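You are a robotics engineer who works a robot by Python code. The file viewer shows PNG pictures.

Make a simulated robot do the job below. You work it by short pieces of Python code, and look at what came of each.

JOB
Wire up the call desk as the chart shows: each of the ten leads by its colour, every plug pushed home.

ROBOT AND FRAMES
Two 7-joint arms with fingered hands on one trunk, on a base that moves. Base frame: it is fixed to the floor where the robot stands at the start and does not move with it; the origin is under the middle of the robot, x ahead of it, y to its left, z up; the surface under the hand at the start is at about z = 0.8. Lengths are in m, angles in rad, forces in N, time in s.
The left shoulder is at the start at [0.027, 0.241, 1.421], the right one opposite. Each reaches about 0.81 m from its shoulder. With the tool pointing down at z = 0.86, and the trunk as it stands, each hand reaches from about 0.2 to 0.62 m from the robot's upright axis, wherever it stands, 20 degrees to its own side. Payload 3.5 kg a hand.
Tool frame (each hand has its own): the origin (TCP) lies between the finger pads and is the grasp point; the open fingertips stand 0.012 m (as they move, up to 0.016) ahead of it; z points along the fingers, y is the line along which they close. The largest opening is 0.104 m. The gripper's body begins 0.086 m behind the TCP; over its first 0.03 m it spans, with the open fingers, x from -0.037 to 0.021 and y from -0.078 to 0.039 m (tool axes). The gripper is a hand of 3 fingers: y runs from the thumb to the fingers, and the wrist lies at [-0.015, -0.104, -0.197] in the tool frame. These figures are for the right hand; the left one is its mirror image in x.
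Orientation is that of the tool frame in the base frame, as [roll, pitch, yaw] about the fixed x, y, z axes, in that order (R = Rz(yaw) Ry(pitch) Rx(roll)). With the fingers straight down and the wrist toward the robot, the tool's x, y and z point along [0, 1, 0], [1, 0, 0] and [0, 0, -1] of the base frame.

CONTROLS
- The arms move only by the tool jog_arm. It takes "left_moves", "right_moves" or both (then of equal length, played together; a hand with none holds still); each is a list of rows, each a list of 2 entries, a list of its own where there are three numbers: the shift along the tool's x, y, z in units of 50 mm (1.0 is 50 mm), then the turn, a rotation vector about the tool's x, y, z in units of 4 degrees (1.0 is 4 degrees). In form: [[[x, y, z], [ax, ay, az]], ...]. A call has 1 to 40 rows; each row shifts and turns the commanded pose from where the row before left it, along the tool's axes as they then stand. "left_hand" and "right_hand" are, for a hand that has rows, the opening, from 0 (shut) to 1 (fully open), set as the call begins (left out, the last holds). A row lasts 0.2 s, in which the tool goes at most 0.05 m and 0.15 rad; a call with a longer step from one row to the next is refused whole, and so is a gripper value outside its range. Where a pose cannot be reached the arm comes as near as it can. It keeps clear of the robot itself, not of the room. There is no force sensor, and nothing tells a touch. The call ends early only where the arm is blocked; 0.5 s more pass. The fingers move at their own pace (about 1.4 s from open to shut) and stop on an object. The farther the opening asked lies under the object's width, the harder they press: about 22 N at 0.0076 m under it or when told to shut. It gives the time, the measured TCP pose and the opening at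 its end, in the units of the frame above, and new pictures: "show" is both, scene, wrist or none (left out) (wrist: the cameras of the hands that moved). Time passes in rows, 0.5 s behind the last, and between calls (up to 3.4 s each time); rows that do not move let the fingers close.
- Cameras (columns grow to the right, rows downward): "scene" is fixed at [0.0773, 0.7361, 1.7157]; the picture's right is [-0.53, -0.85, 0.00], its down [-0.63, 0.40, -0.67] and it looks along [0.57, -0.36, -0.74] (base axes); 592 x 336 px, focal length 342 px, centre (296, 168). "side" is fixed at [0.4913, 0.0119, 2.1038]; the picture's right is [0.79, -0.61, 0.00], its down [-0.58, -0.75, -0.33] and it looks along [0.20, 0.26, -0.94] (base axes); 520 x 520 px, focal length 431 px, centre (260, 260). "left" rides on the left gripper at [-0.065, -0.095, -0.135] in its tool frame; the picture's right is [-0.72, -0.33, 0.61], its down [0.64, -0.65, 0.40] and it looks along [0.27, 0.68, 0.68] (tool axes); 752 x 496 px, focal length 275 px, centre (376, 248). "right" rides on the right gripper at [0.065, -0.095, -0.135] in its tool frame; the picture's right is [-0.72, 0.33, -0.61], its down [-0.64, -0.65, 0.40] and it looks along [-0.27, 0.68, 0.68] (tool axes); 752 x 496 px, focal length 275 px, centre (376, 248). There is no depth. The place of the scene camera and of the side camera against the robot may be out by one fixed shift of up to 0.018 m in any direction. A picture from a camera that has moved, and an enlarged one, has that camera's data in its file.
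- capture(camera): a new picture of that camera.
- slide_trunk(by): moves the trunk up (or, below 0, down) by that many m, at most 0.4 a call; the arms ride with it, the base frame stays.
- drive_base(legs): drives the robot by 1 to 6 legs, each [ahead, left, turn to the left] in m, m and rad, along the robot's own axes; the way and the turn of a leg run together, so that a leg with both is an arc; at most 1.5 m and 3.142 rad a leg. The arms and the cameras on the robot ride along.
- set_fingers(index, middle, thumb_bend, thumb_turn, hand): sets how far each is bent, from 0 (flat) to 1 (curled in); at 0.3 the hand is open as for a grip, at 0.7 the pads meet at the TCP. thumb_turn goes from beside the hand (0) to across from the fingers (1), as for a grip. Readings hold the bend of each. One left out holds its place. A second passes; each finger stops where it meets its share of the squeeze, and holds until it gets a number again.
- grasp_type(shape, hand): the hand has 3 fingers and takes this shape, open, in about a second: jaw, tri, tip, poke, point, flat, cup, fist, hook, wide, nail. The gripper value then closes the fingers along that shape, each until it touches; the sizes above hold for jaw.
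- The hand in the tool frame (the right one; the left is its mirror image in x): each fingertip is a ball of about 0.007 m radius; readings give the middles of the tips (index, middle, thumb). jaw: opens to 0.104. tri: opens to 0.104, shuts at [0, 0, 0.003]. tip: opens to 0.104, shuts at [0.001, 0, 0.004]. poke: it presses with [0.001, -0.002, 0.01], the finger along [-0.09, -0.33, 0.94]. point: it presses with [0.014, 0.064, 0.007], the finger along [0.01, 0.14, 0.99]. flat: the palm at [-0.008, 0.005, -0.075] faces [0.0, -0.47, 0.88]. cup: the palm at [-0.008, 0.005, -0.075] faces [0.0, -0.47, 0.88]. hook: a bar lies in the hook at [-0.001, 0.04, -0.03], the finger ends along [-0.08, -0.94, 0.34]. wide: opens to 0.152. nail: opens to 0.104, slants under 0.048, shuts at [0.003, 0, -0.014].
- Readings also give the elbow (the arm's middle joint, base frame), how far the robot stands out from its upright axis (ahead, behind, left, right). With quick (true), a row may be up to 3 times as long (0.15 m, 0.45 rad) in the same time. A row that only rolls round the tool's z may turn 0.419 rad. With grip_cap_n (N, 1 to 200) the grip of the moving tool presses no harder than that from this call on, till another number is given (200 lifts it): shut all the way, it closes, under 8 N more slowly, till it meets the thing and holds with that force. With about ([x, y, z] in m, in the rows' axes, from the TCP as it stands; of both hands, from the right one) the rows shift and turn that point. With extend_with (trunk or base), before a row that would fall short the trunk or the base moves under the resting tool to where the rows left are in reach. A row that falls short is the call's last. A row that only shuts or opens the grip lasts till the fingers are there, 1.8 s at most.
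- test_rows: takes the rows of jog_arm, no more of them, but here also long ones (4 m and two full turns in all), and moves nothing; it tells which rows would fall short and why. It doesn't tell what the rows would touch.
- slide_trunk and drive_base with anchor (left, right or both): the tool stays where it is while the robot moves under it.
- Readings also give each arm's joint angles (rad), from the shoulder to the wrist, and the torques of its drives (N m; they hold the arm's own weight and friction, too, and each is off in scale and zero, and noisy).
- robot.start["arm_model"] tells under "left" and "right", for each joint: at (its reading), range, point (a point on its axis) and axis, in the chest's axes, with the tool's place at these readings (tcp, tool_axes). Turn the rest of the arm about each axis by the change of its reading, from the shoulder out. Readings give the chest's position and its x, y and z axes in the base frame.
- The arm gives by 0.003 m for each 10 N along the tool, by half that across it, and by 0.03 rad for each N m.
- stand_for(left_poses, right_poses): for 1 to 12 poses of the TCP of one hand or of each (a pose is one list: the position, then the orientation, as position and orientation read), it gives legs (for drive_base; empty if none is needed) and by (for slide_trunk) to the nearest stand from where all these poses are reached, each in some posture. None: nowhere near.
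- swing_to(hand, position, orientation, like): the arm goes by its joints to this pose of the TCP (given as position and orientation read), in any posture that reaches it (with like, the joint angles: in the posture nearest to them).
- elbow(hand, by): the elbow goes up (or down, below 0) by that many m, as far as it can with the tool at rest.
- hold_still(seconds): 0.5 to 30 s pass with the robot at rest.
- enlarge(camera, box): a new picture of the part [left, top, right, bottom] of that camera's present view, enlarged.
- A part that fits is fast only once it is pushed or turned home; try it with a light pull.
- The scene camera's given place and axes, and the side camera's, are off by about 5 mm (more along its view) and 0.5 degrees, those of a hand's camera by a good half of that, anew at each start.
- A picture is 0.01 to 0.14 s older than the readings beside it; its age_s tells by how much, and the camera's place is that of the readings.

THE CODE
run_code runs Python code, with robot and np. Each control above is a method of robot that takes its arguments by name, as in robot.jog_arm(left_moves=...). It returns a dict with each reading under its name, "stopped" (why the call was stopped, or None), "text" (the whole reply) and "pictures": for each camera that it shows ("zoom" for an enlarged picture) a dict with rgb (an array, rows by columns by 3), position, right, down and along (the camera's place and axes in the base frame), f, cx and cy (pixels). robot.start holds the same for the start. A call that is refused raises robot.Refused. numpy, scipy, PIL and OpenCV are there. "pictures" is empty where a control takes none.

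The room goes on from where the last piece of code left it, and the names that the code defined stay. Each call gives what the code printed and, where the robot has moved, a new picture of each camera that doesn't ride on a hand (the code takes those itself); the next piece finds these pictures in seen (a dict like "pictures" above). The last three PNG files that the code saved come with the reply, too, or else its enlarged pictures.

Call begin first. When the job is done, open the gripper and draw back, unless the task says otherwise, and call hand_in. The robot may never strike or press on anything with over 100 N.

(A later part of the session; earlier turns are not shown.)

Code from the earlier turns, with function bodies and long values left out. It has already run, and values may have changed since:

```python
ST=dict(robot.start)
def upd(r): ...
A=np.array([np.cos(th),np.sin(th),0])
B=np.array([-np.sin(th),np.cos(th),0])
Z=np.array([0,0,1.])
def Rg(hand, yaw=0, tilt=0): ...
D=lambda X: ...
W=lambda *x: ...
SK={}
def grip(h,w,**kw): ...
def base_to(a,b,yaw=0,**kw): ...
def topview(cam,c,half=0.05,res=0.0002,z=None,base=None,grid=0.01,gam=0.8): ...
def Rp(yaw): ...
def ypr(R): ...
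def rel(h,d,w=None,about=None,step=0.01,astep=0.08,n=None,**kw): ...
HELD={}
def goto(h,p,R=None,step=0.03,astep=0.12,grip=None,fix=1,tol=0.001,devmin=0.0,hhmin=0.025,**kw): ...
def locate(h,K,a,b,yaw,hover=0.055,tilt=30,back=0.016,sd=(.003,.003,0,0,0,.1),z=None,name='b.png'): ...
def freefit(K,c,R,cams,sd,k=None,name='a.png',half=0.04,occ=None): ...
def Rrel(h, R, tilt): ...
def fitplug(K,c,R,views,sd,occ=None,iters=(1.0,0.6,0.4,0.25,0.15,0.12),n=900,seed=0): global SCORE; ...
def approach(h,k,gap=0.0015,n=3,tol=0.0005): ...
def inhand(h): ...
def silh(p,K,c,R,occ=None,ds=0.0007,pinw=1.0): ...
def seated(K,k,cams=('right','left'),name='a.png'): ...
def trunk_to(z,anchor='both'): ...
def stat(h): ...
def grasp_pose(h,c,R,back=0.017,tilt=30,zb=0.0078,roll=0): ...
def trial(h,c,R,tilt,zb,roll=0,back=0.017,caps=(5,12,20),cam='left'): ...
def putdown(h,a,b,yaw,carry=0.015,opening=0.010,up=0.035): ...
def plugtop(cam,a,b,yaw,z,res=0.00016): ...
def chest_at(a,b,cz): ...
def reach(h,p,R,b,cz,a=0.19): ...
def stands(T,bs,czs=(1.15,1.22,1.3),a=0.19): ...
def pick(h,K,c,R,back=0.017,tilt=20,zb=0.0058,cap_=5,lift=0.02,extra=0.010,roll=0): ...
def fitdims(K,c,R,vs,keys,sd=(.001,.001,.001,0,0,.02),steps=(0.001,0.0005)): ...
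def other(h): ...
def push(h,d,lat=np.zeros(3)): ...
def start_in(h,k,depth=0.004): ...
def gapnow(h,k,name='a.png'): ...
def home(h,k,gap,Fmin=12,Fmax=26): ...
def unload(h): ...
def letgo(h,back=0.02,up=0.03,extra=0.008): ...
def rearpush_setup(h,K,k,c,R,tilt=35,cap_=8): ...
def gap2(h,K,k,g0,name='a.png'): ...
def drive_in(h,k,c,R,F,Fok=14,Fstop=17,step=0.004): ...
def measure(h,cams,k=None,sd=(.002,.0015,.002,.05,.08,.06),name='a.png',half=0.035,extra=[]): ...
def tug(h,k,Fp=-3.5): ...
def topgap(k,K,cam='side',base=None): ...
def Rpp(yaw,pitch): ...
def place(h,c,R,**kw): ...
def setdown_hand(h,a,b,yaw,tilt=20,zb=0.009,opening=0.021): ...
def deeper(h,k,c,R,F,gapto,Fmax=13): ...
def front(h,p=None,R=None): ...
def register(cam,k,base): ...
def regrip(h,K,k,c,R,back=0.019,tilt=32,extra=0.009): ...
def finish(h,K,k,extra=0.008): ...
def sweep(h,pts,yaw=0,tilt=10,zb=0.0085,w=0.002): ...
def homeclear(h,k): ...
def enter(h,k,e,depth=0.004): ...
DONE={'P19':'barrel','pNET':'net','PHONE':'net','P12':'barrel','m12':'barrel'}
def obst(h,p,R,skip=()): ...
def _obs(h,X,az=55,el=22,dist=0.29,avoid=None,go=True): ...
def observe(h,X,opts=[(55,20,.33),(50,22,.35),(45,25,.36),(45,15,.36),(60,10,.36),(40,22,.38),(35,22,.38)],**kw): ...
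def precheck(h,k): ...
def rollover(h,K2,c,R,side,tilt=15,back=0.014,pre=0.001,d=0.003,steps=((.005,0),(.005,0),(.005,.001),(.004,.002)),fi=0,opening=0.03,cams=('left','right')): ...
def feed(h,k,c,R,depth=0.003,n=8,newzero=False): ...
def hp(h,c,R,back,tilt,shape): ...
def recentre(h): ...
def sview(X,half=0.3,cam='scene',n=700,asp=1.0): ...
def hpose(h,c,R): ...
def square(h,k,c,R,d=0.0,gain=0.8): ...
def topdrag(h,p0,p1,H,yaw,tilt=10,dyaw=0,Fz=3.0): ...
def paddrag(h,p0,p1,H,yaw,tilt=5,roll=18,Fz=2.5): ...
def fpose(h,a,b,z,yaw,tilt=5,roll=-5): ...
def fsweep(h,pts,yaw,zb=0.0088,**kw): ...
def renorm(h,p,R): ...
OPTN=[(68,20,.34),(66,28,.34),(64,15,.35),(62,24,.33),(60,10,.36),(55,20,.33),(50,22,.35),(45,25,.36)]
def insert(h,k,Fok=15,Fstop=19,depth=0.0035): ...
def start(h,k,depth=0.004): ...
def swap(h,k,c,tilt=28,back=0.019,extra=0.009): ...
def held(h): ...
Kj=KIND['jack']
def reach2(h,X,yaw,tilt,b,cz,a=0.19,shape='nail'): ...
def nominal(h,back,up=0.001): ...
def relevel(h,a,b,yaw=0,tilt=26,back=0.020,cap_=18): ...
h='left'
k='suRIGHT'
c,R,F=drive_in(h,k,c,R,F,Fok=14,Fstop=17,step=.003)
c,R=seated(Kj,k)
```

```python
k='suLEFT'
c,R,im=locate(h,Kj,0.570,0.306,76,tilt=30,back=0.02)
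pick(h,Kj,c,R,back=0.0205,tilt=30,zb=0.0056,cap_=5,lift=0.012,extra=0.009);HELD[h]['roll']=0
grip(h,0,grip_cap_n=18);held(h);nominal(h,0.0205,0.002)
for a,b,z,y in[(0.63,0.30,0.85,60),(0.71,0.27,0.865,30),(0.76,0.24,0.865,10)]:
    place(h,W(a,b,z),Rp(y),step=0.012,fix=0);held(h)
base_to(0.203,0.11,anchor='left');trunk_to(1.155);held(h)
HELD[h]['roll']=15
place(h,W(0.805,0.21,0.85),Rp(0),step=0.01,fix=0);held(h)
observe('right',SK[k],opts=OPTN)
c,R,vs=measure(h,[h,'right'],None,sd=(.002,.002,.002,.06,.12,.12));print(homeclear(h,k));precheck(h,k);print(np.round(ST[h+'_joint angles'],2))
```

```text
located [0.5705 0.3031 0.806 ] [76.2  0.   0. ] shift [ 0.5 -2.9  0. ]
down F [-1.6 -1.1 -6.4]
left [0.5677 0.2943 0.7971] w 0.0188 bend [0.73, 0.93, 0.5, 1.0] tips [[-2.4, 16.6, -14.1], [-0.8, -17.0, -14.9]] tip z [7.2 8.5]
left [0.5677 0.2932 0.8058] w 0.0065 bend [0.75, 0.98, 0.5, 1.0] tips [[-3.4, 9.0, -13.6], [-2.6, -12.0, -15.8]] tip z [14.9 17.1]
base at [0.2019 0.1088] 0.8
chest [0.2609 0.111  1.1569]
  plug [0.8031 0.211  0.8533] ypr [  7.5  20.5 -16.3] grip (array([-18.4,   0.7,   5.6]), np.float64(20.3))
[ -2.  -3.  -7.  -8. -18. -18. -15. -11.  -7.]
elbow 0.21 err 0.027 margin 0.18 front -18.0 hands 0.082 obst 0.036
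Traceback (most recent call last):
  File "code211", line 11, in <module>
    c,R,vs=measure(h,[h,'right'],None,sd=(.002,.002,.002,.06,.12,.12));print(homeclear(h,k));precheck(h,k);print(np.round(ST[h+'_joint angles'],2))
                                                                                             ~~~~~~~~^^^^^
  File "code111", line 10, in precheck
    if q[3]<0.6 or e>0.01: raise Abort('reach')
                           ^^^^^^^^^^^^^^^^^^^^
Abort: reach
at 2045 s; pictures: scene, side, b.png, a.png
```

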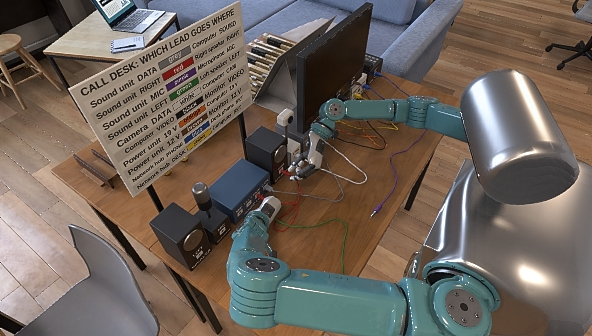

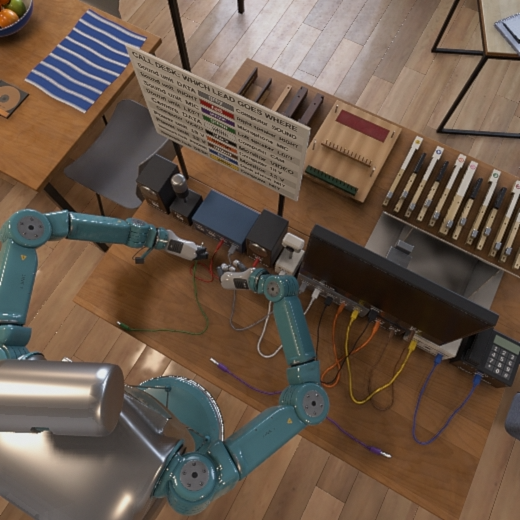

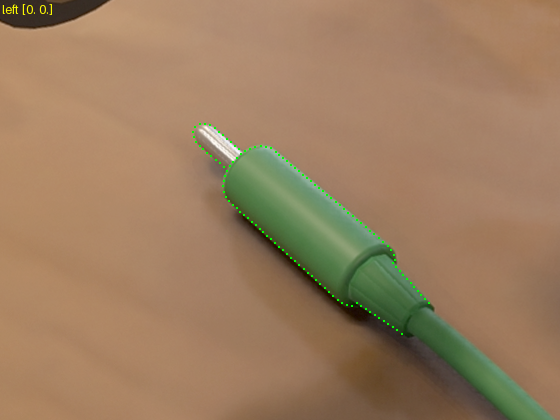

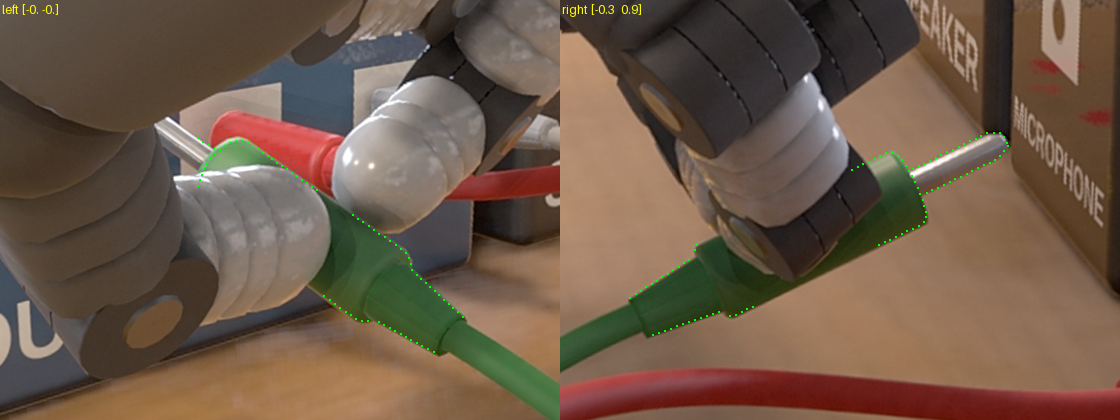

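```python
print(np.round(ST[h+'_joint angles'],2))
HELD[h]['roll']=0
goto(h,W(0.79,0.29,0.85),Rg('left',0,28),step=0.012,fix=0);held(h)
topview('left',W(0.78,0.26,0.806),0.07,0.0002).save('c.png')
relevel(h,0.815,0.30,tilt=28)
c,R,vs=measure(h,[h,'right'],None,sd=(.002,.002,.002,.06,.12,.12));print(homeclear(h,k));print(np.round(ST[h+'_joint angles'],2))
```

```text
[ 1.87  0.54 -2.38  1.52  0.88  0.27  0.14]
[ 0.4 -1.4 -8.5]
left [0.8062 0.2986 0.7991] w 0.0052 bend [0.75, 1.0, 0.5, 1.0] tips [[-3.9, 8.2, -13.1], [-1.9, -11.1, -15.0]] tip z [ 7.9 10.4]
left [0.8053 0.2984 0.8119] w 0.005 bend [0.75, 1.0, 0.5, 1.0] tips [[-3.5, 9.0, -14.5], [-1.9, -11.3, -15.2]] tip z [22.1 23.4]
  plug [0.8185 0.3005 0.8207] ypr [ 1.7  2.7 -0.1] grip (array([-22.4,  -0.3,   4.2]), np.float64(20.4))
[ 8.  7. 22. 20. 18. 20. 34. 49. 59.]
[ 1.94  0.55 -2.52  1.41  0.25  0.3   0.71]
at 2054 s; pictures: scene, side, c.png, a.png
```

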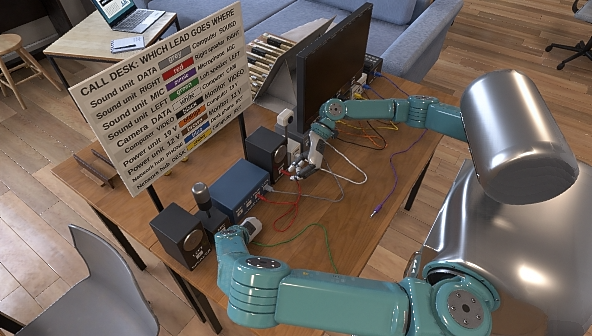

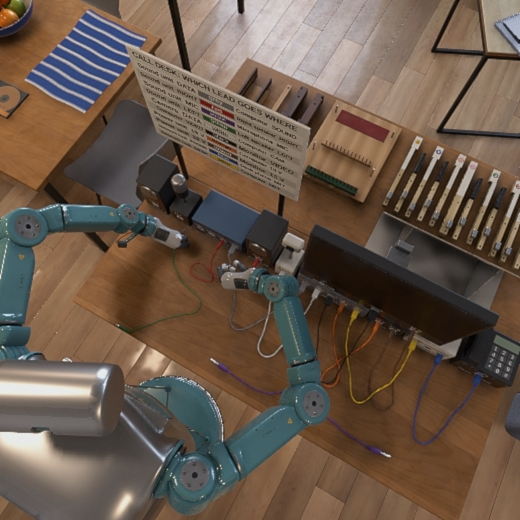

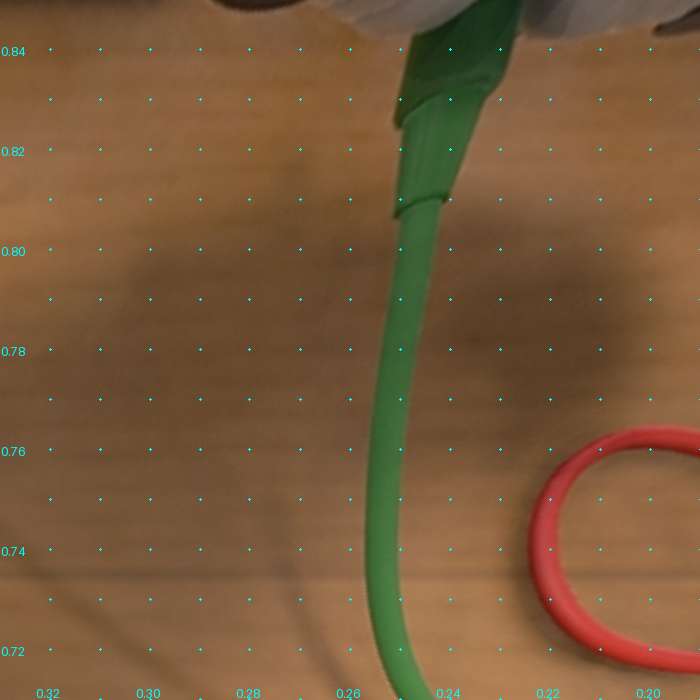

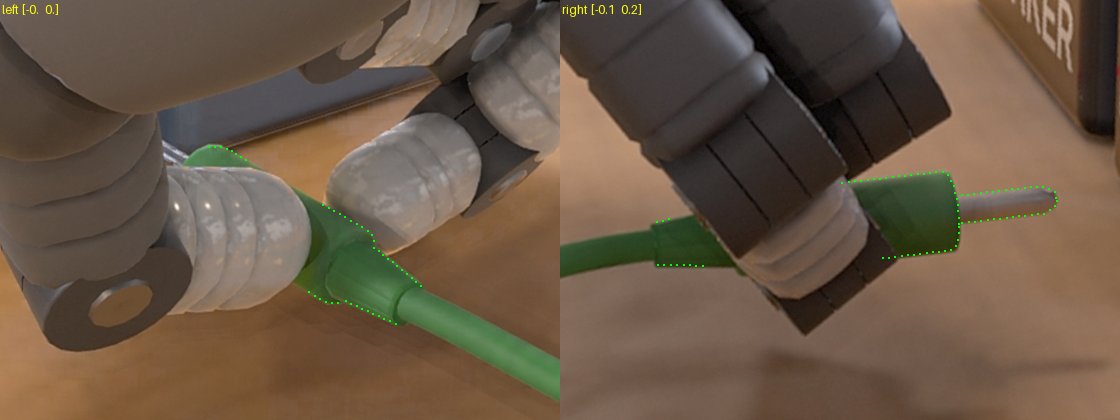

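```python
HELD[h]['roll']=14
place(h,W(0.81,0.27,0.845),Rp(0),step=0.008,fix=0);held(h)
r=upd(robot.elbow(hand=h,by=-0.1));print(r['text'][:300]);print(np.round(ST[h+'_joint angles'],2));held(h)
place(h,W(0.81,0.21,0.847),Rp(0),step=0.008,fix=0);held(h)
c,R,vs=measure(h,[h,'right'],None,sd=(.002,.002,.002,.06,.12,.12));print(homeclear(h,k));print(np.round(ST[h+'_joint angles'],2));precheck(h,k)
```

```text
clock: 2057.7
left_position: [0.629, 0.555, 0.8372]
left_orientation: [2.876, -0.432, 0.48]
left_gripper_width: 0.005
left_shape: nail
left_bend: [0.75, 1.0, 0.5, 1.0]
left_fingertips: [[-0.0035, 0.009, -0.0145], [0.0086, -0.0016, -0.0584], [-0.0019, -0.0113, -0.0152]]
left_joint angles: [1.314, 0.7
[ 1.31  0.78 -1.43  1.39 -0.99  0.64  1.53]
  plug [0.811  0.2091 0.8486] ypr [ -0.7   4.2 -14.1] grip (array([-22.5,  -0.8,   2.8]), np.float64(20.4))
[ 5.  6. 16. 16. 11. 14. 26. 40. 48.]
[ 1.37  0.67 -1.52  1.41 -1.08  0.53  1.69]
elbow 0.96 err 0.000 margin 0.83 front 5.0 hands 0.074 obst 0.033
at 2060 s; pictures: scene, side, a.png
```

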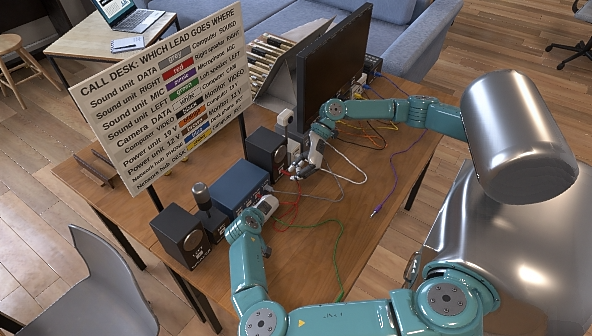

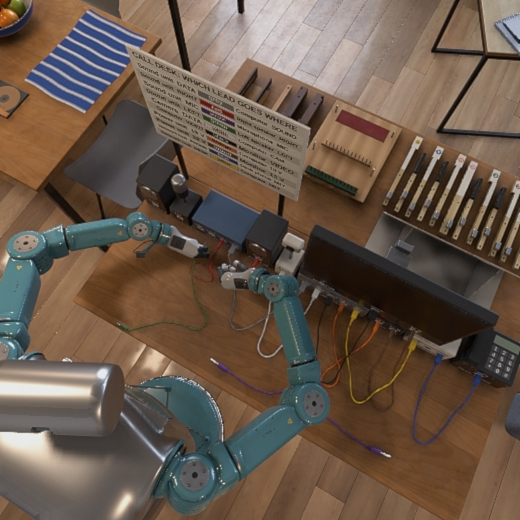

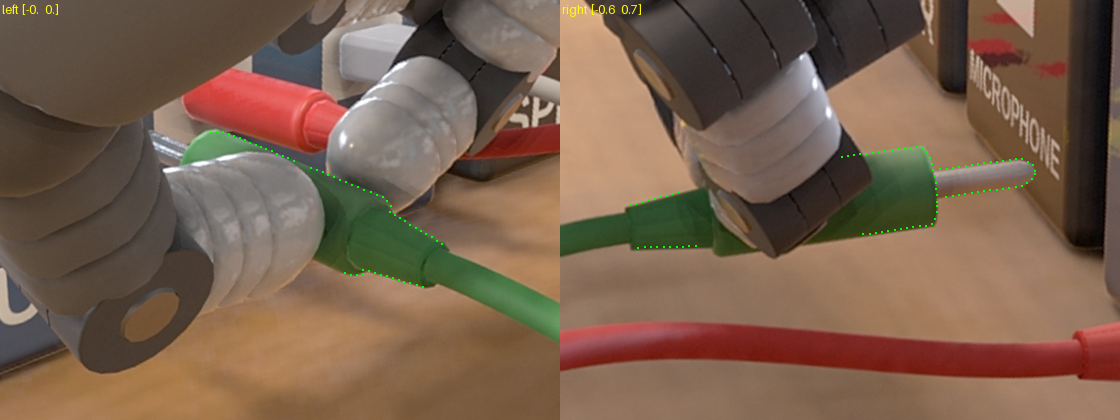

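```python
c,R,F,ok=start(h,k,depth=0.006)
if ok:
    c,R,F=swap(h,k,c,tilt=30,back=0.020,extra=0.008)
    if abs(ypr(R)[:2]).max()>2.5: c,R,F=square(h,k,c,R,0.001)
    c,R,F=drive_in(h,k,c,R,F,Fok=14,Fstop=17,step=.003)
```

```text
tip [-6.1  0.1 -0.9] gap 19.6 ypr [  0.6   0.2 -14.2] grip [-22.2   0.5   4.6] reg 0.29 0.58
  tip [-1.  -0.7 -0. ] gap 14.5 ypr [  0.7   0.4 -14.1] grip [-21.6   0.2   4.6] reg 0.27 0.49
  tip [-1.9  0.9 -0.3] gap 15.4 ypr [ -0.1   0.2 -13.8] grip [-21.9  -0.2   5. ] reg 0.25 0.51
  tip [-1.3 -0.1  1.4] gap 14.7 ypr [ -1.3   2.1 -13.6] grip [-21.2  -0.6   4.5] reg 0.26 0.50
 pushed 0.0 F [ 0.7 -0.2 -0.7] w 0.0054
  tip [-0.9 -1.6  0.7] gap 14.4 ypr [ -2.1   2.6 -13.7] grip [-21.2   0.8   4. ] reg 0.27 0.48
 pushed 0.0 F [-1.2  0.9  0.7] w 0.0054
  tip [-0.9  2.  -0.6] gap 14.3 ypr [ -1.7   2.6 -13.7] grip [-21.3   1.    2.3] reg 0.13 0.51
 pushed 0.0 F [-0.2 -0.2  0.4] w 0.0054
  tip [-0.6 -0.7  0.1] gap 14.1 ypr [ -2.    2.7 -13.5] grip [-20.8  -0.2   2.3] reg 0.26 0.50
 pushed 2.5 F [ 1.2 -0.4 -0.6] w 0.0054
  tip [ 1.9 -0.5  0.3] gap 11.6 ypr [ -1.2   2.  -13.6] grip [-20.4   1.1   3. ] reg 0.23 0.45
 pushed 2.5 F [ 3.2  0.4 -0.2] w 0.0054
  tip [ 3.9 -0.4  0.2] gap 9.6 ypr [ -2.    0.9 -13.6] grip [-19.9  -0.2   2.5] reg 0.20 0.40
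 pushed 2.1 F [ 0.8 -2.7  0. ] w 0.0047
  tip [ 4.  -0.1  0.2] gap 9.4 ypr [ -3.    6.2 -13.5] grip [-20.   -0.6   5. ] reg 0.19 0.41
 pushed 2.0 F [ 4.6 -3.4 -0.4] w 0.0042
  tip [ 4.1 -0.2  0.2] gap 9.3 ypr [ -3.    6.7 -13.6] grip [-20.5   0.4   6.6] reg 0.18 0.40
 pushed 1.9 F [ 4.6 -3.1 -0.4] w 0.0042
  tip [4.3 0.  0.1] gap 9.1 ypr [ -2.8   7.4 -13.6] grip [-19.2   0.1   6.6] reg 0.15 0.39
False
at 2069 s; pictures: scene, side, a.png, b.png
```

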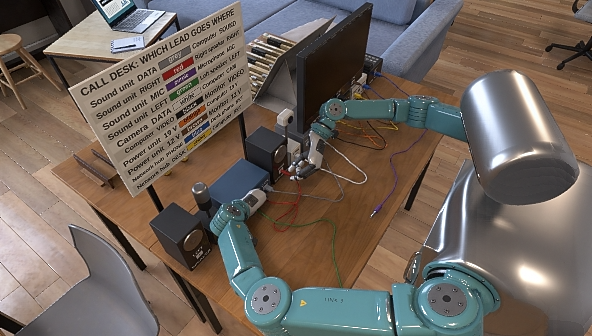

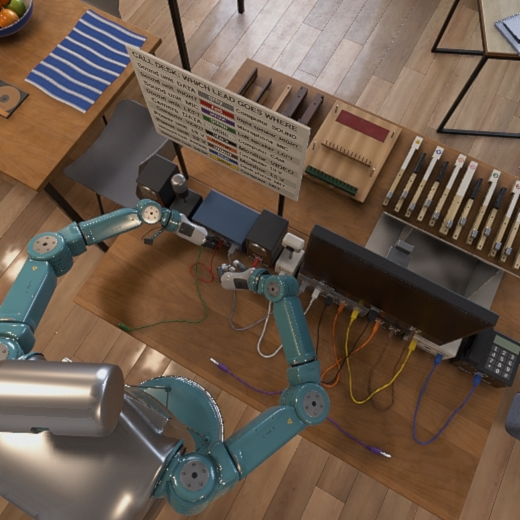

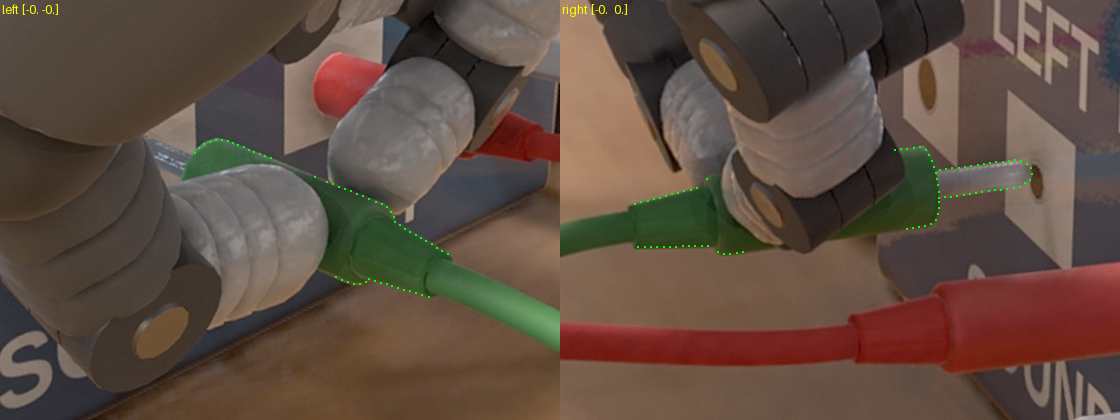

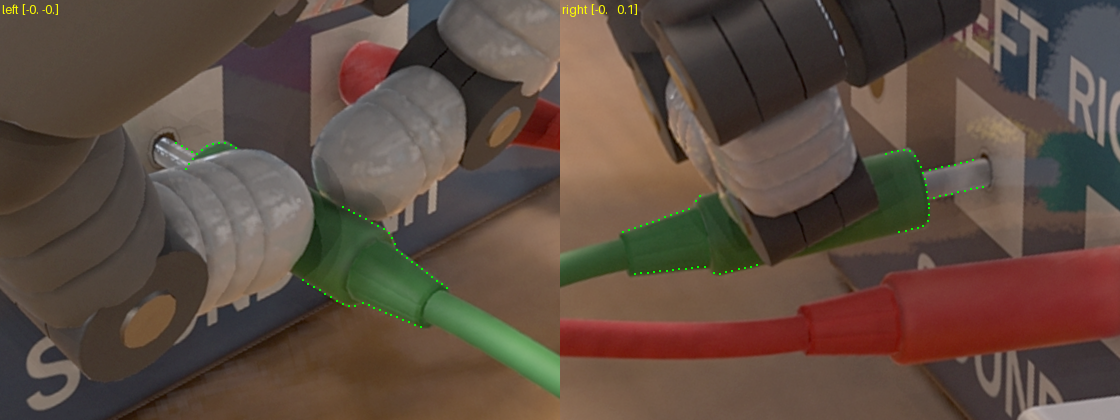

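```python
off=D(c-R[:,0]*0.02-SK[k]);print(off*1e3)
F=push(h,0.0005,-(B*off[1]+Z*off[2])*0.9)
c,R,vs=measure(h,[h,'right'],k,sd=(.002,.001,.001,.02,.05,.04))
F=push(h,0.0015)
c,R,vs=measure(h,[h,'right'],k,sd=(.002,.001,.001,.02,.05,.04))
```

```text
[-28.9336   1.6349  -4.1447]
 pushed 0.5 F [ 2.6 -2.4  1.7] w 0.0037
  tip [ 4.5 -0.4  0.2] gap 8.9 ypr [  0.2   4.3 -13.9] grip [-19.1   0.5   7.3] reg 0.20 0.38
 pushed 1.5 F [ 5.7 -4.  -0.3] w 0.0038
  tip [ 4.7 -0.4  0.3] gap 8.8 ypr [  0.1   4.8 -13.9] grip [-18.7   0.2   7.1] reg 0.20 0.38
at 2070 s; pictures: scene, side, a.png
```

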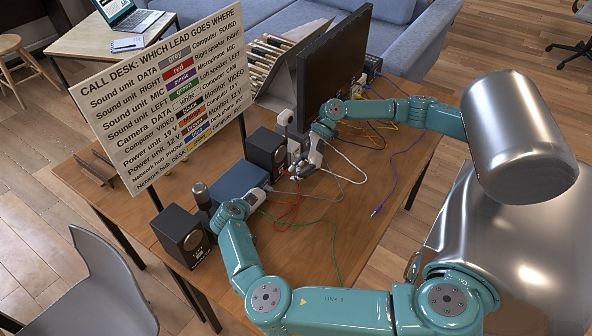

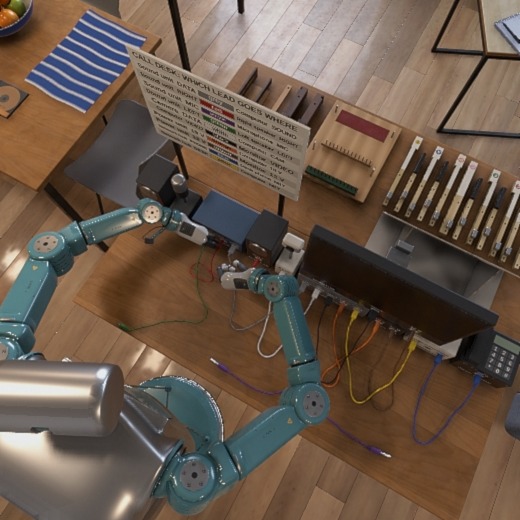

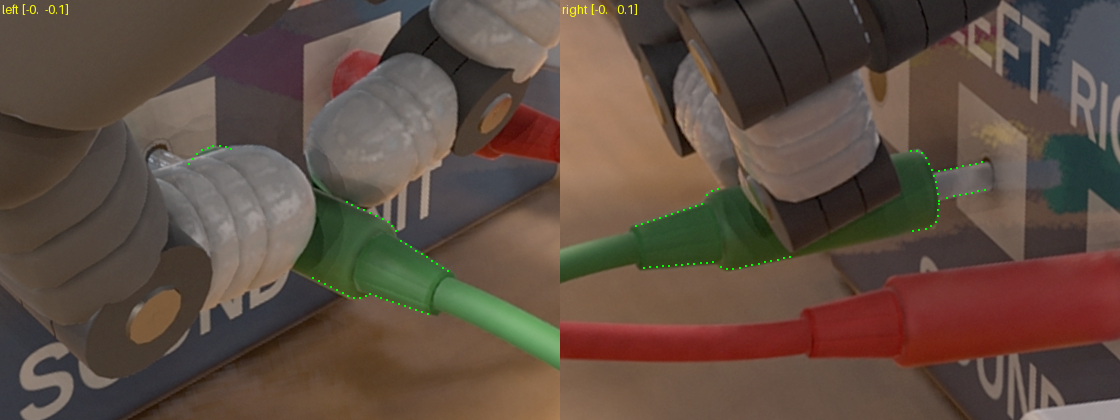

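```python
c,R,F=swap(h,k,c,tilt=30,back=0.020,extra=0.008)
if abs(ypr(R)[:2]).max()>2.5: c,R,F=square(h,k,c,R,0.001)
c,R,F=drive_in(h,k,c,R,F,Fok=14,Fstop=17,step=.003)
```

```text
plug [0.8465 0.2081 0.8402] [ 2.3  3.8 -0.1] tip-socket [4.6  0.11 0.06] shoulder [-8.86 -0.44 -0.83]
left [0.8268 0.2056 0.8415] w 0.0046 bend [0.69, 1.0, 0.67, 1.0] tips [[-0.9, 7.1, 3.9], [0.4, -10.7, 3.8]] tip z [36.7 37.4]
  tip [ 4.3 -0.5  0.2] gap 9.2 ypr [0.7 3.8 0. ] grip [-17.8  -0.3  -1.2] reg 0.33 0.56
 squared F [1.4 1.3 1.6]
  tip [ 3.9 -1.   0.3] gap 9.5 ypr [-1.4  1.8  0.2] grip [-17.3   0.7  -1.8] reg 0.33 0.52
 pushed 3.0 F [0.1 2.6 2.5] w 0.0039
  tip [ 6.8 -0.6  0.2] gap 6.7 ypr [-0.8  0.9  0. ] grip [-18.    1.1  -1.3] reg 0.35 0.47
 pushed 3.0 F [6.6 1.  0.1] w 0.0039
  tip [ 8.  -0.1  0.1] gap 5.5 ypr [-0.6  0.9  0. ] grip [-17.7  -0.3  -0.8] reg 0.33 0.45
 pushed 3.0 F [9.8 0.3 0.6] w 0.0039
  tip [ 8.6 -0.2  0.1] gap 4.9 ypr [ 0.8  2.  -0. ] grip [-17.3   1.8  -1.4] reg 0.35 0.41
 pushed 3.0 F [12.3  1.4  0.1] w 0.0039
  tip [ 9.5 -1.   0.5] gap 4.0 ypr [-0.2  1.3  0. ] grip [-16.8   0.9  -1.6] reg 0.36 0.39
 pushed 3.0 F [11.1  1.7  0.2] w 0.0044
  tip [13.7 -0.3  0.2] gap -0.2 ypr [-0.4  0.3  0. ] grip [-16.8   1.2  -1.7] reg 0.37 0.34
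 pushed 3.0 F [16.2  0.8  1.2] w 0.0045
  tip [13.6 -0.6  0.3] gap -0.1 ypr [-0.7  0.8  0. ] grip [-16.4   0.9  -2. ] reg 0.36 0.33
at 2088 s; pictures: scene, side, b.png, a.png
```

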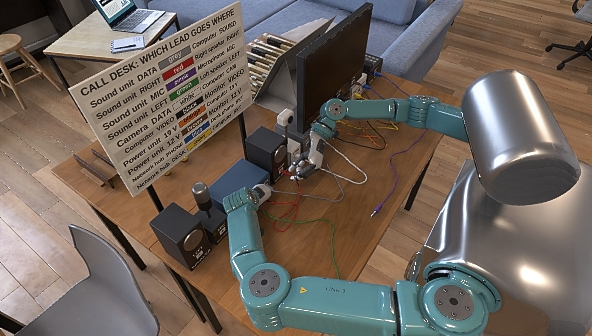

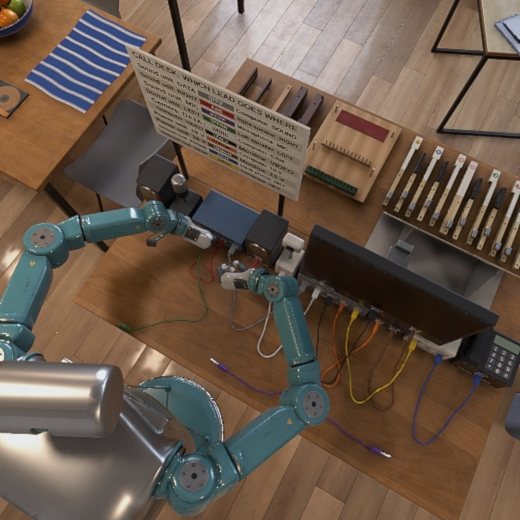

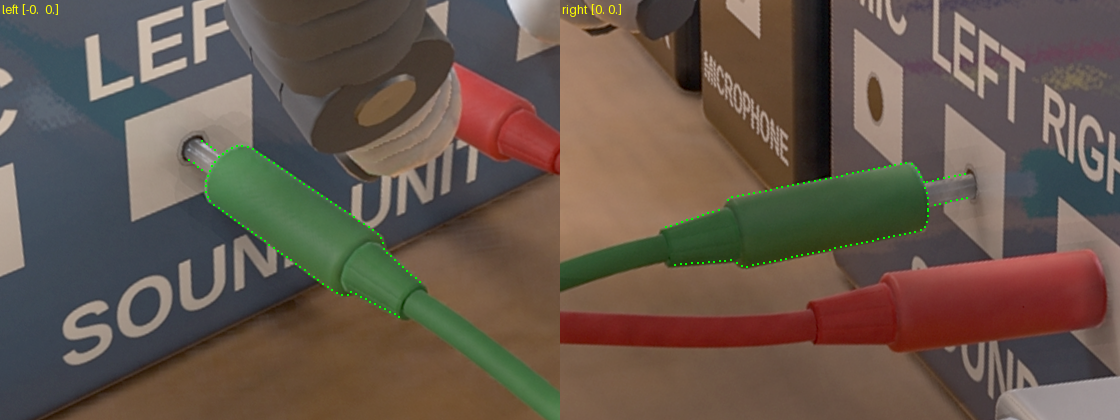

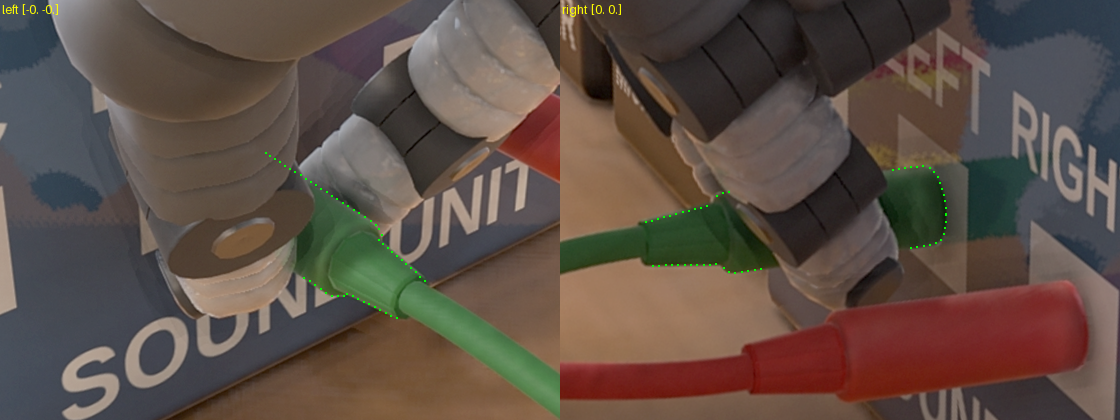

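```python
letgo(h,back=0.035,up=0.045,extra=0.007);c,R=seated(Kj,k);DONE['suLEFT']='jack'
goto(h,W(0.70,0.28,0.97),Rg('left',0,25),fix=0)
goto('right',W(0.66,-0.10,1.02),Rg('right',10,25),fix=0)
trunk_to(1.33,anchor='right');stat(h)
goto(h,W(0.58,0.36,1.12),None,fix=0)
renorm(h,W(0.58,0.38,1.08),Rg('left',20,25))
goto(h,W(0.53,0.30,0.92),Rg('left',60,24),fix=0)
upd(robot.grasp_type(shape='nail',hand=h));grip(h,0.022,grip_cap_n=5)
topview('left',W(0.51,0.28,0.806),0.07,0.0002).save('c.png');print(np.round(ST[h+'_joint angles'],2))
```

```text
plug [0.8556 0.2087 0.8411] [-0.3  0.1  0. ] tip-socket [2.34 0.1  0.06] shoulder [0.24 0.11 0.05]
chest [0.2179 0.1099 1.3306]
left [0.7021 0.2804 1.1433] w 0.0183 bend [0.63, 0.93, 0.63, 1.0] tips [[-1.3, 16.4, 3.8], [-1.3, -16.0, 3.5]] tip z [338.3 338.6]
[ 0.56  1.45 -0.72  2.37  1.18 -0.75 -0.43] 0.0002805620776936284 0.14375649297856352
None [ 0.62  1.45 -0.78  2.37  1.19 -0.75 -0.43]
left [0.5797 0.3795 1.0804] w 0.0183 bend [0.63, 0.93, 0.63, 1.0] tips [[-1.3, 16.4, 3.8], [-0.1, -15.8, 2.7]] tip z [275.4 276.9]
[ 0.13  0.73 -0.92  2.31 -0.17 -1.35  0.46]
at 2111 s; pictures: scene, side, a.png, c.png
```

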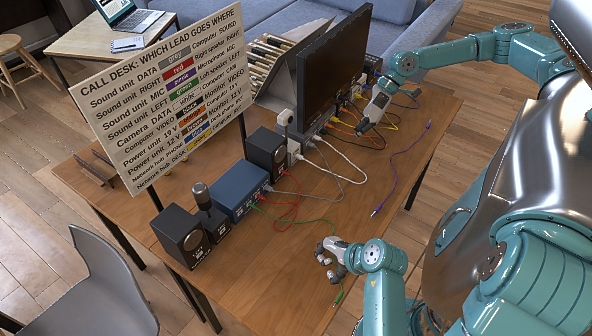

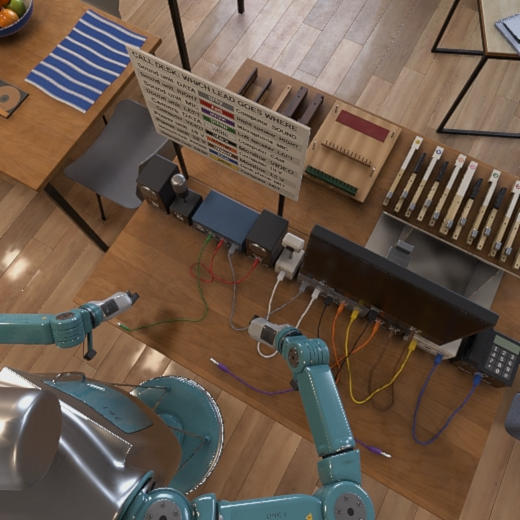

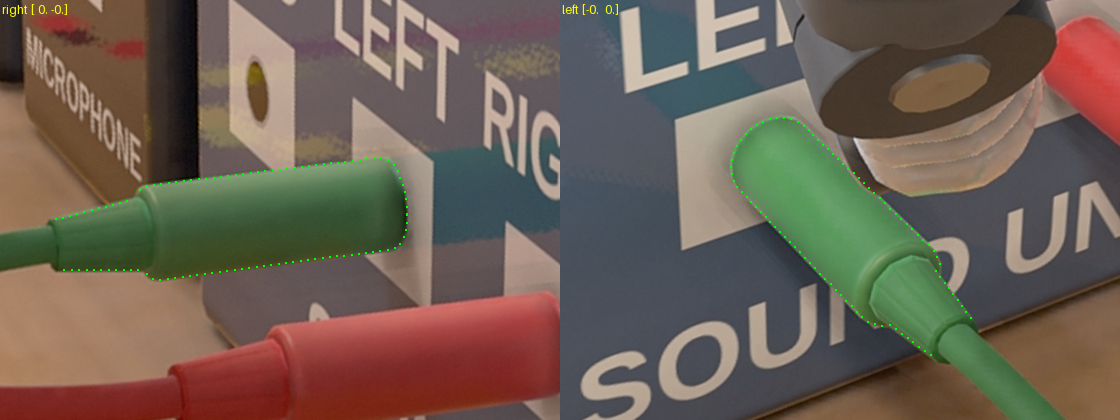

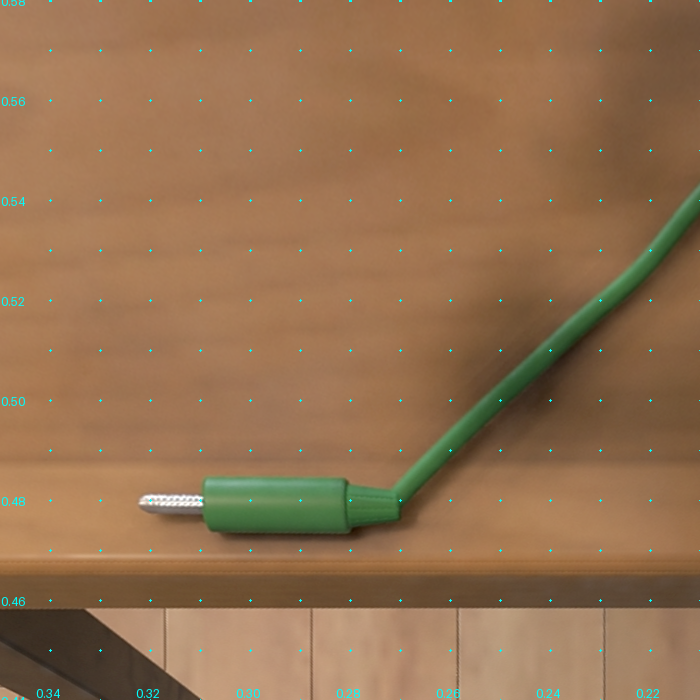

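```python
k='Lspk'
base_to(0.11,0.11,anchor='left');trunk_to(1.29)
c,R,im=locate(h,Kj,0.479,0.309,89.5,tilt=28,back=0.02)
pick(h,Kj,c+A*0.0015,R,back=0.0205,tilt=28,zb=0.0058,cap_=5,lift=0.012,extra=0.010);HELD[h]['roll']=0
grip(h,0,grip_cap_n=14);held(h);nominal(h,0.0205,0.002)
place(h,W(0.54,0.33,0.83),Rp(85),step=0.012,fix=0);held(h)
place(h,W(0.62,0.37,0.835),Rp(60),step=0.012,fix=0);held(h)
base_to(0.19,0.27,anchor='left');held(h)
place(h,W(0.72,0.40,0.84),Rp(25),step=0.012,fix=0);held(h)
print(np.round(ST[h+'_joint angles'],2));stat('right')
```

```text
base at [0.1099 0.1143] 0.8
chest [0.1339 0.1124 1.2929]
located [0.477  0.3083 0.806 ] [89.3  0.  -0. ] shift [-2.  -0.7 -0. ]
down F [-1.  -0.8 -5.1]
left [0.4802 0.2963 0.7962] w 0.0204 bend [0.72, 0.93, 0.5, 1.0] tips [[-3.0, 17.3, -13.7], [-1.8, -17.7, -15.6]] tip z [6.  8.1]
left [0.4816 0.2959 0.8067] w 0.0065 bend [0.75, 0.97, 0.5, 1.0] tips [[-4.4, 8.9, -13.9], [-2.6, -11.9, -15.2]] tip z [15.9 17.9]
base at [0.1888 0.2696] 0.8
[ 0.74  0.56 -1.2   1.53  0.48 -0.65 -0.21]
right [0.6489 0.0584 1.0194] w 0.0175 bend [0.61, 0.93, 0.63, 1.0] tips [[0.3, 16.8, 5.2], [0.2, -18.2, 3.0]] tip z [213.5 215.6]
at 2132 s; pictures: scene, side, b.png
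```

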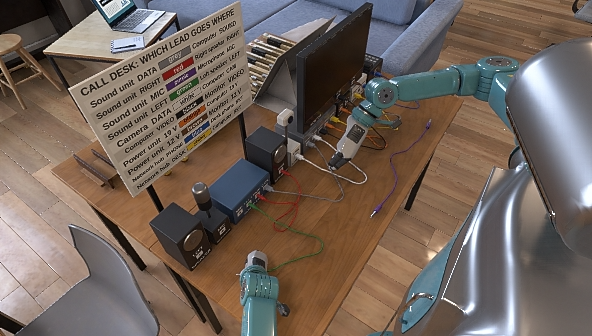

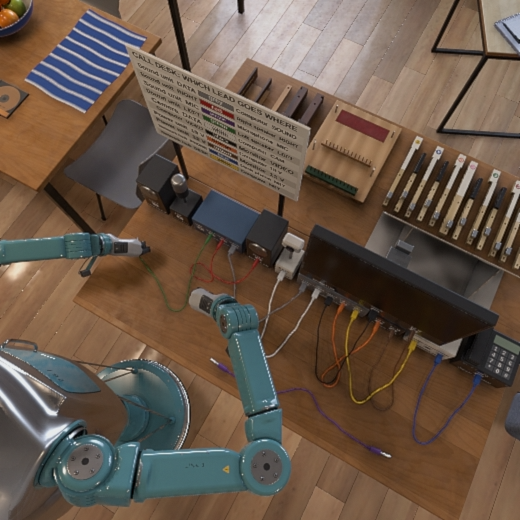

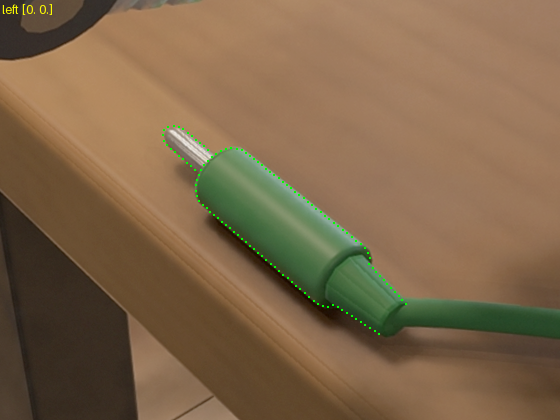

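```python
base_to(0.20,0.31,anchor='left');trunk_to(1.18);held(h)
place(h,W(0.805,0.4217,0.843),Rp(0),step=0.01,fix=0);held(h)
print(D(ST['left_elbow']))
observe('right',SK[k],opts=OPTN)
c,R,vs=measure(h,[h,'right'],None,sd=(.002,.002,.002,.06,.12,.12));print(homeclear(h,k));print(np.round(ST[h+'_joint angles'],2))
```

```text
base at [0.2042 0.3083] 0.7
chest [0.2549 0.3099 1.1813]
[0.4944 0.6963 1.035 ]
  plug [0.806  0.42   0.8433] ypr [1.9 8.1 0.2] grip (array([-21. ,   1. ,   4.5]), np.float64(18.4))
[ 4.  4. 13. 11.  6.  8. 18. 30. 38.]
[ 1.11  0.58 -1.16  1.46  1.31 -0.8  -1.07]
at 2141 s; pictures: scene, side, a.png
```

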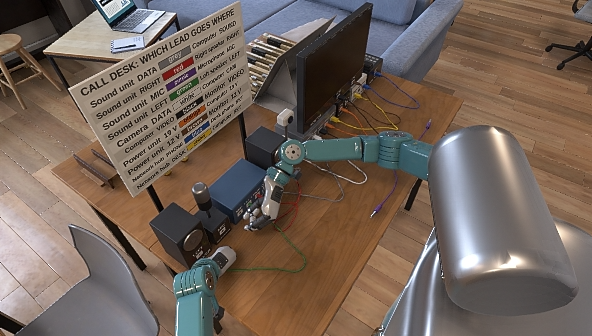

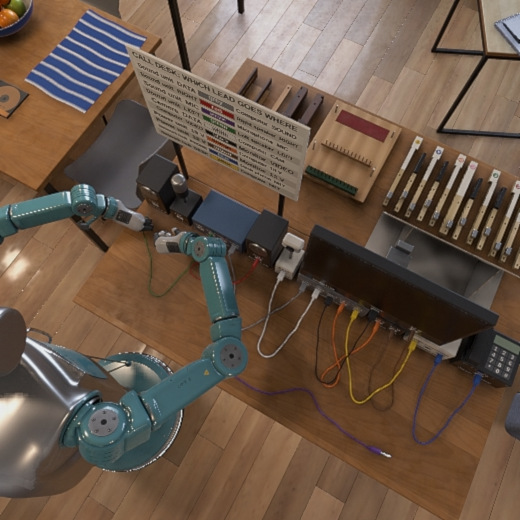

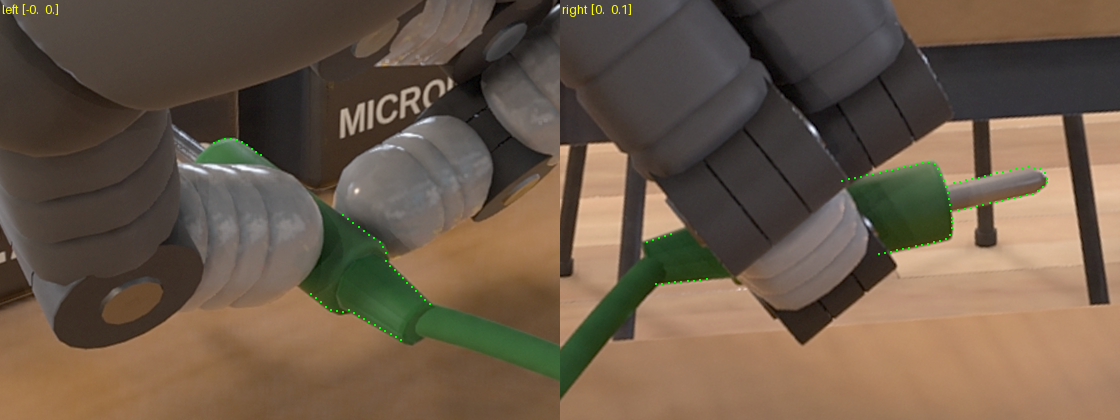

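```python
relevel(h,0.812,0.418,tilt=24,cap_=16)
place(h,W(0.815,0.4217,0.841),Rp(0),step=0.008,fix=0);held(h)
c,R,vs=measure(h,[h,'right'],None,sd=(.002,.002,.002,.06,.12,.12));print(homeclear(h,k));precheck(h,k)
c,R,F,ok=start(h,k,depth=0.0055)
```

```text
[ 0.7 -0.7 -6.3]
left [0.8014 0.4175 0.7971] w 0.0054 bend [0.75, 1.0, 0.5, 1.0] tips [[-4.4, 7.9, -14.4], [-2.6, -12.0, -15.1]] tip z [7.4 8.7]
left [0.7997 0.4183 0.8094] w 0.0044 bend [0.75, 1.0, 0.5, 1.0] tips [[-4.5, 7.4, -13.4], [-3.0, -13.1, -14.9]] tip z [18.8 20.7]
  plug [0.8193 0.4219 0.8427] ypr [ 1.5  2.3 -0.2] grip (array([-22.7,   0.4,   3.1]), np.float64(20.6))
[ 6.  6. 16. 15. 11. 14. 25. 39. 48.]
elbow 0.89 err 0.000 margin 0.70 front 6.0 hands 0.064 obst 0.154
  tip [-6.4  0.4  0.2] gap 19.9 ypr [ 0.9 -0.1 -0.1] grip [-22.4   0.6   2.7] reg 0.13 0.59
  tip [-1.5 -0.5 -1.3] gap 15.0 ypr [-0.1  0.2 -0.1] grip [-22.2   1.5   2.4] reg 0.14 0.57
  tip [-1.5 -0.2 -0.4] gap 15.0 ypr [ 0.   0.2 -0. ] grip [-22.8  -0.    3.4] reg 0.13 0.58
 pushed 2.5 F [ 1.6 -1.3 -1. ] w 0.0044
  tip [ 1.1  0.6 -0.4] gap 12.4 ypr [-0.3  0.1 -0. ] grip [-22.    1.3   2.5] reg 0.11 0.57
 pushed 2.5 F [ 3.  -1.1 -0.6] w 0.0044
  tip [ 2.9 -0.2  0.1] gap 10.6 ypr [-1.  -0.6 -0. ] grip [-22.1   1.7   2.7] reg 0.11 0.55
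 pushed 2.5 F [ 3.7 -1.2 -0.5] w 0.0041
  tip [ 3.7 -0.6  0.2] gap 9.8 ypr [-0.3 -0.6 -0. ] grip [-22.    1.3   3.3] reg 0.12 0.54
 pushed 1.8 F [ 3.9 -0.1 -0.5] w 0.0035
  tip [ 6.2 -0.1  0.1] gap 7.3 ypr [ 0.8  0.8 -0.1] grip [-22.2   0.7   3.9] reg 0.14 0.48
True
at 2154 s; pictures: scene, side, a.png, b.png
```

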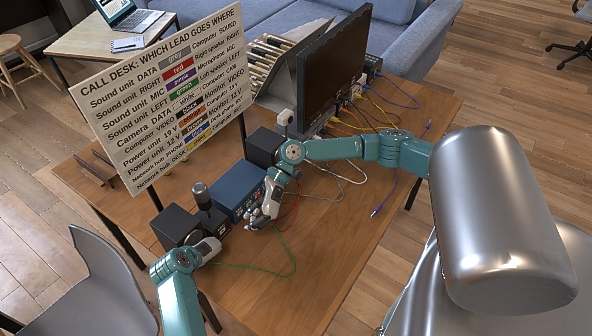

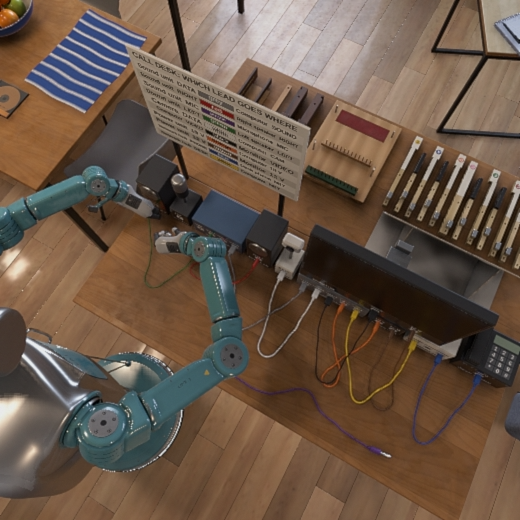

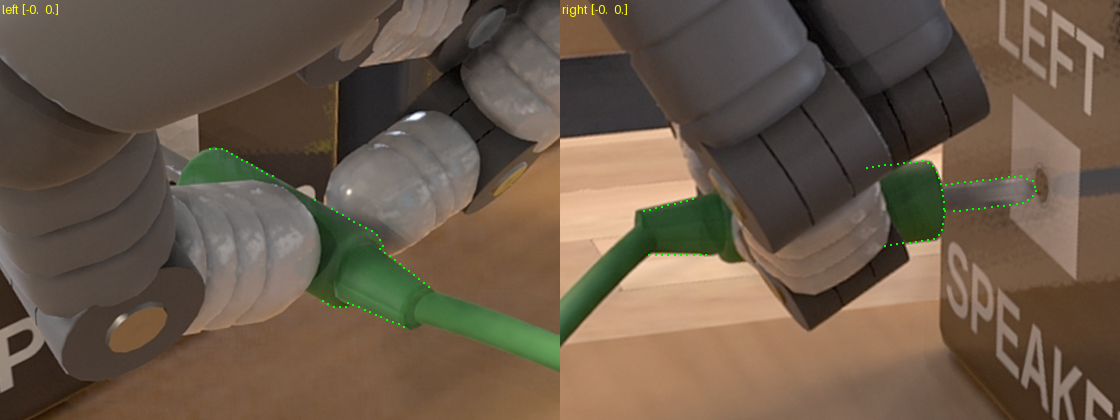

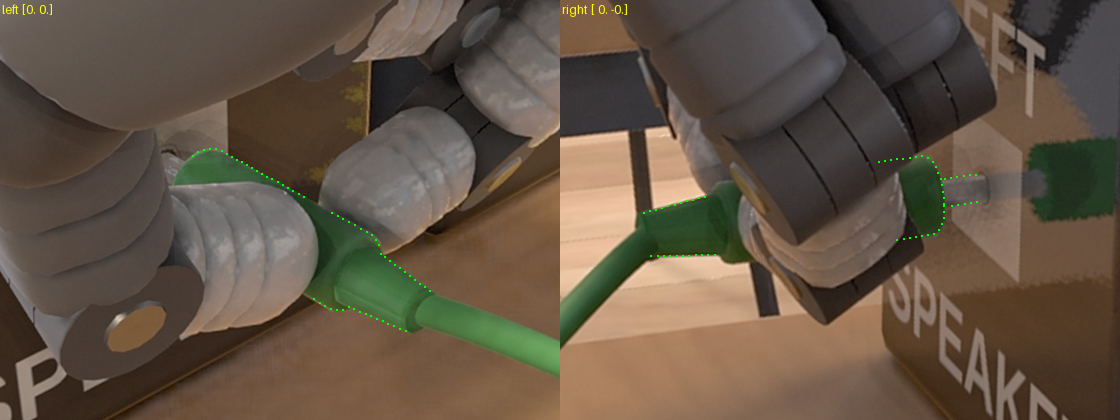

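```python
rel('right',-B*0.025+Z*0.005)
c,R,F=swap(h,k,c,tilt=30,back=0.020,extra=0.008)
if abs(ypr(R)[:2]).max()>2.5: c,R,F=square(h,k,c,R,0.001)
c,R,F=drive_in(h,k,c,R,F,Fok=14,Fstop=17,step=.003)
```

```text
plug [0.8481 0.422  0.8404] [-0.5  2.9  0. ] tip-socket [6.15 0.25 0.07] shoulder [-7.34  0.37 -0.62]
left [0.8259 0.4227 0.8422] w 0.0082 bend [0.69, 1.0, 0.68, 1.0] tips [[-2.8, 10.1, 3.0], [-0.3, -9.1, 2.0]] tip z [37.2 39.3]
  tip [ 6.1 -0.7  0.5] gap 7.4 ypr [-0.8  5.1  0. ] grip [-22.2   0.7   0.9] reg 0.27 0.59
 squared F [ 3.4 -1.1 -0.7]
  tip [ 6.1 -0.9  0.5] gap 7.3 ypr [-0.7  2.8  0. ] grip [-21.6   0.1   1.8] reg 0.26 0.59
 pushed 3.0 F [ 7.4 -0.9 -0.4] w 0.0082
  tip [7.9 0.1 0. ] gap 5.6 ypr [-0.   0.7 -0. ] grip [-19.9  -0.2   2.8] reg 0.26 0.57
 pushed 3.0 F [10.4 -0.9 -1.4] w 0.0082
  tip [ 8.5  0.3 -0.1] gap 5.0 ypr [-0.6  0.6  0. ] grip [-19.5   1.3   1.7] reg 0.27 0.49
 pushed 3.0 F [12.2 -0.7 -1.5] w 0.008
  tip [ 8.9 -0.7  0.2] gap 4.6 ypr [ 0.7 -0.1  0. ] grip [-19.1   1.8   2.8] reg 0.29 0.50
 pushed 3.0 F [ 5.8 -0.  -5.8] w 0.0061
  tip [9.1 0.2 0.1] gap 4.3 ypr [ 0.7  3.2 -0. ] grip [-12.5   0.2  10.1] reg 0.36 0.47
 pushed 3.0 F [ 4.  -0.6 -4.8] w 0.0017
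  tip [ 9.2  0.2 -0.2] gap 4.3 ypr [ 0.2  2.5 -0. ] grip [-7.7 -0.   9.3] reg 0.33 0.43
grip slid
at 2174 s; pictures: scene, side, b.png, a.png
```

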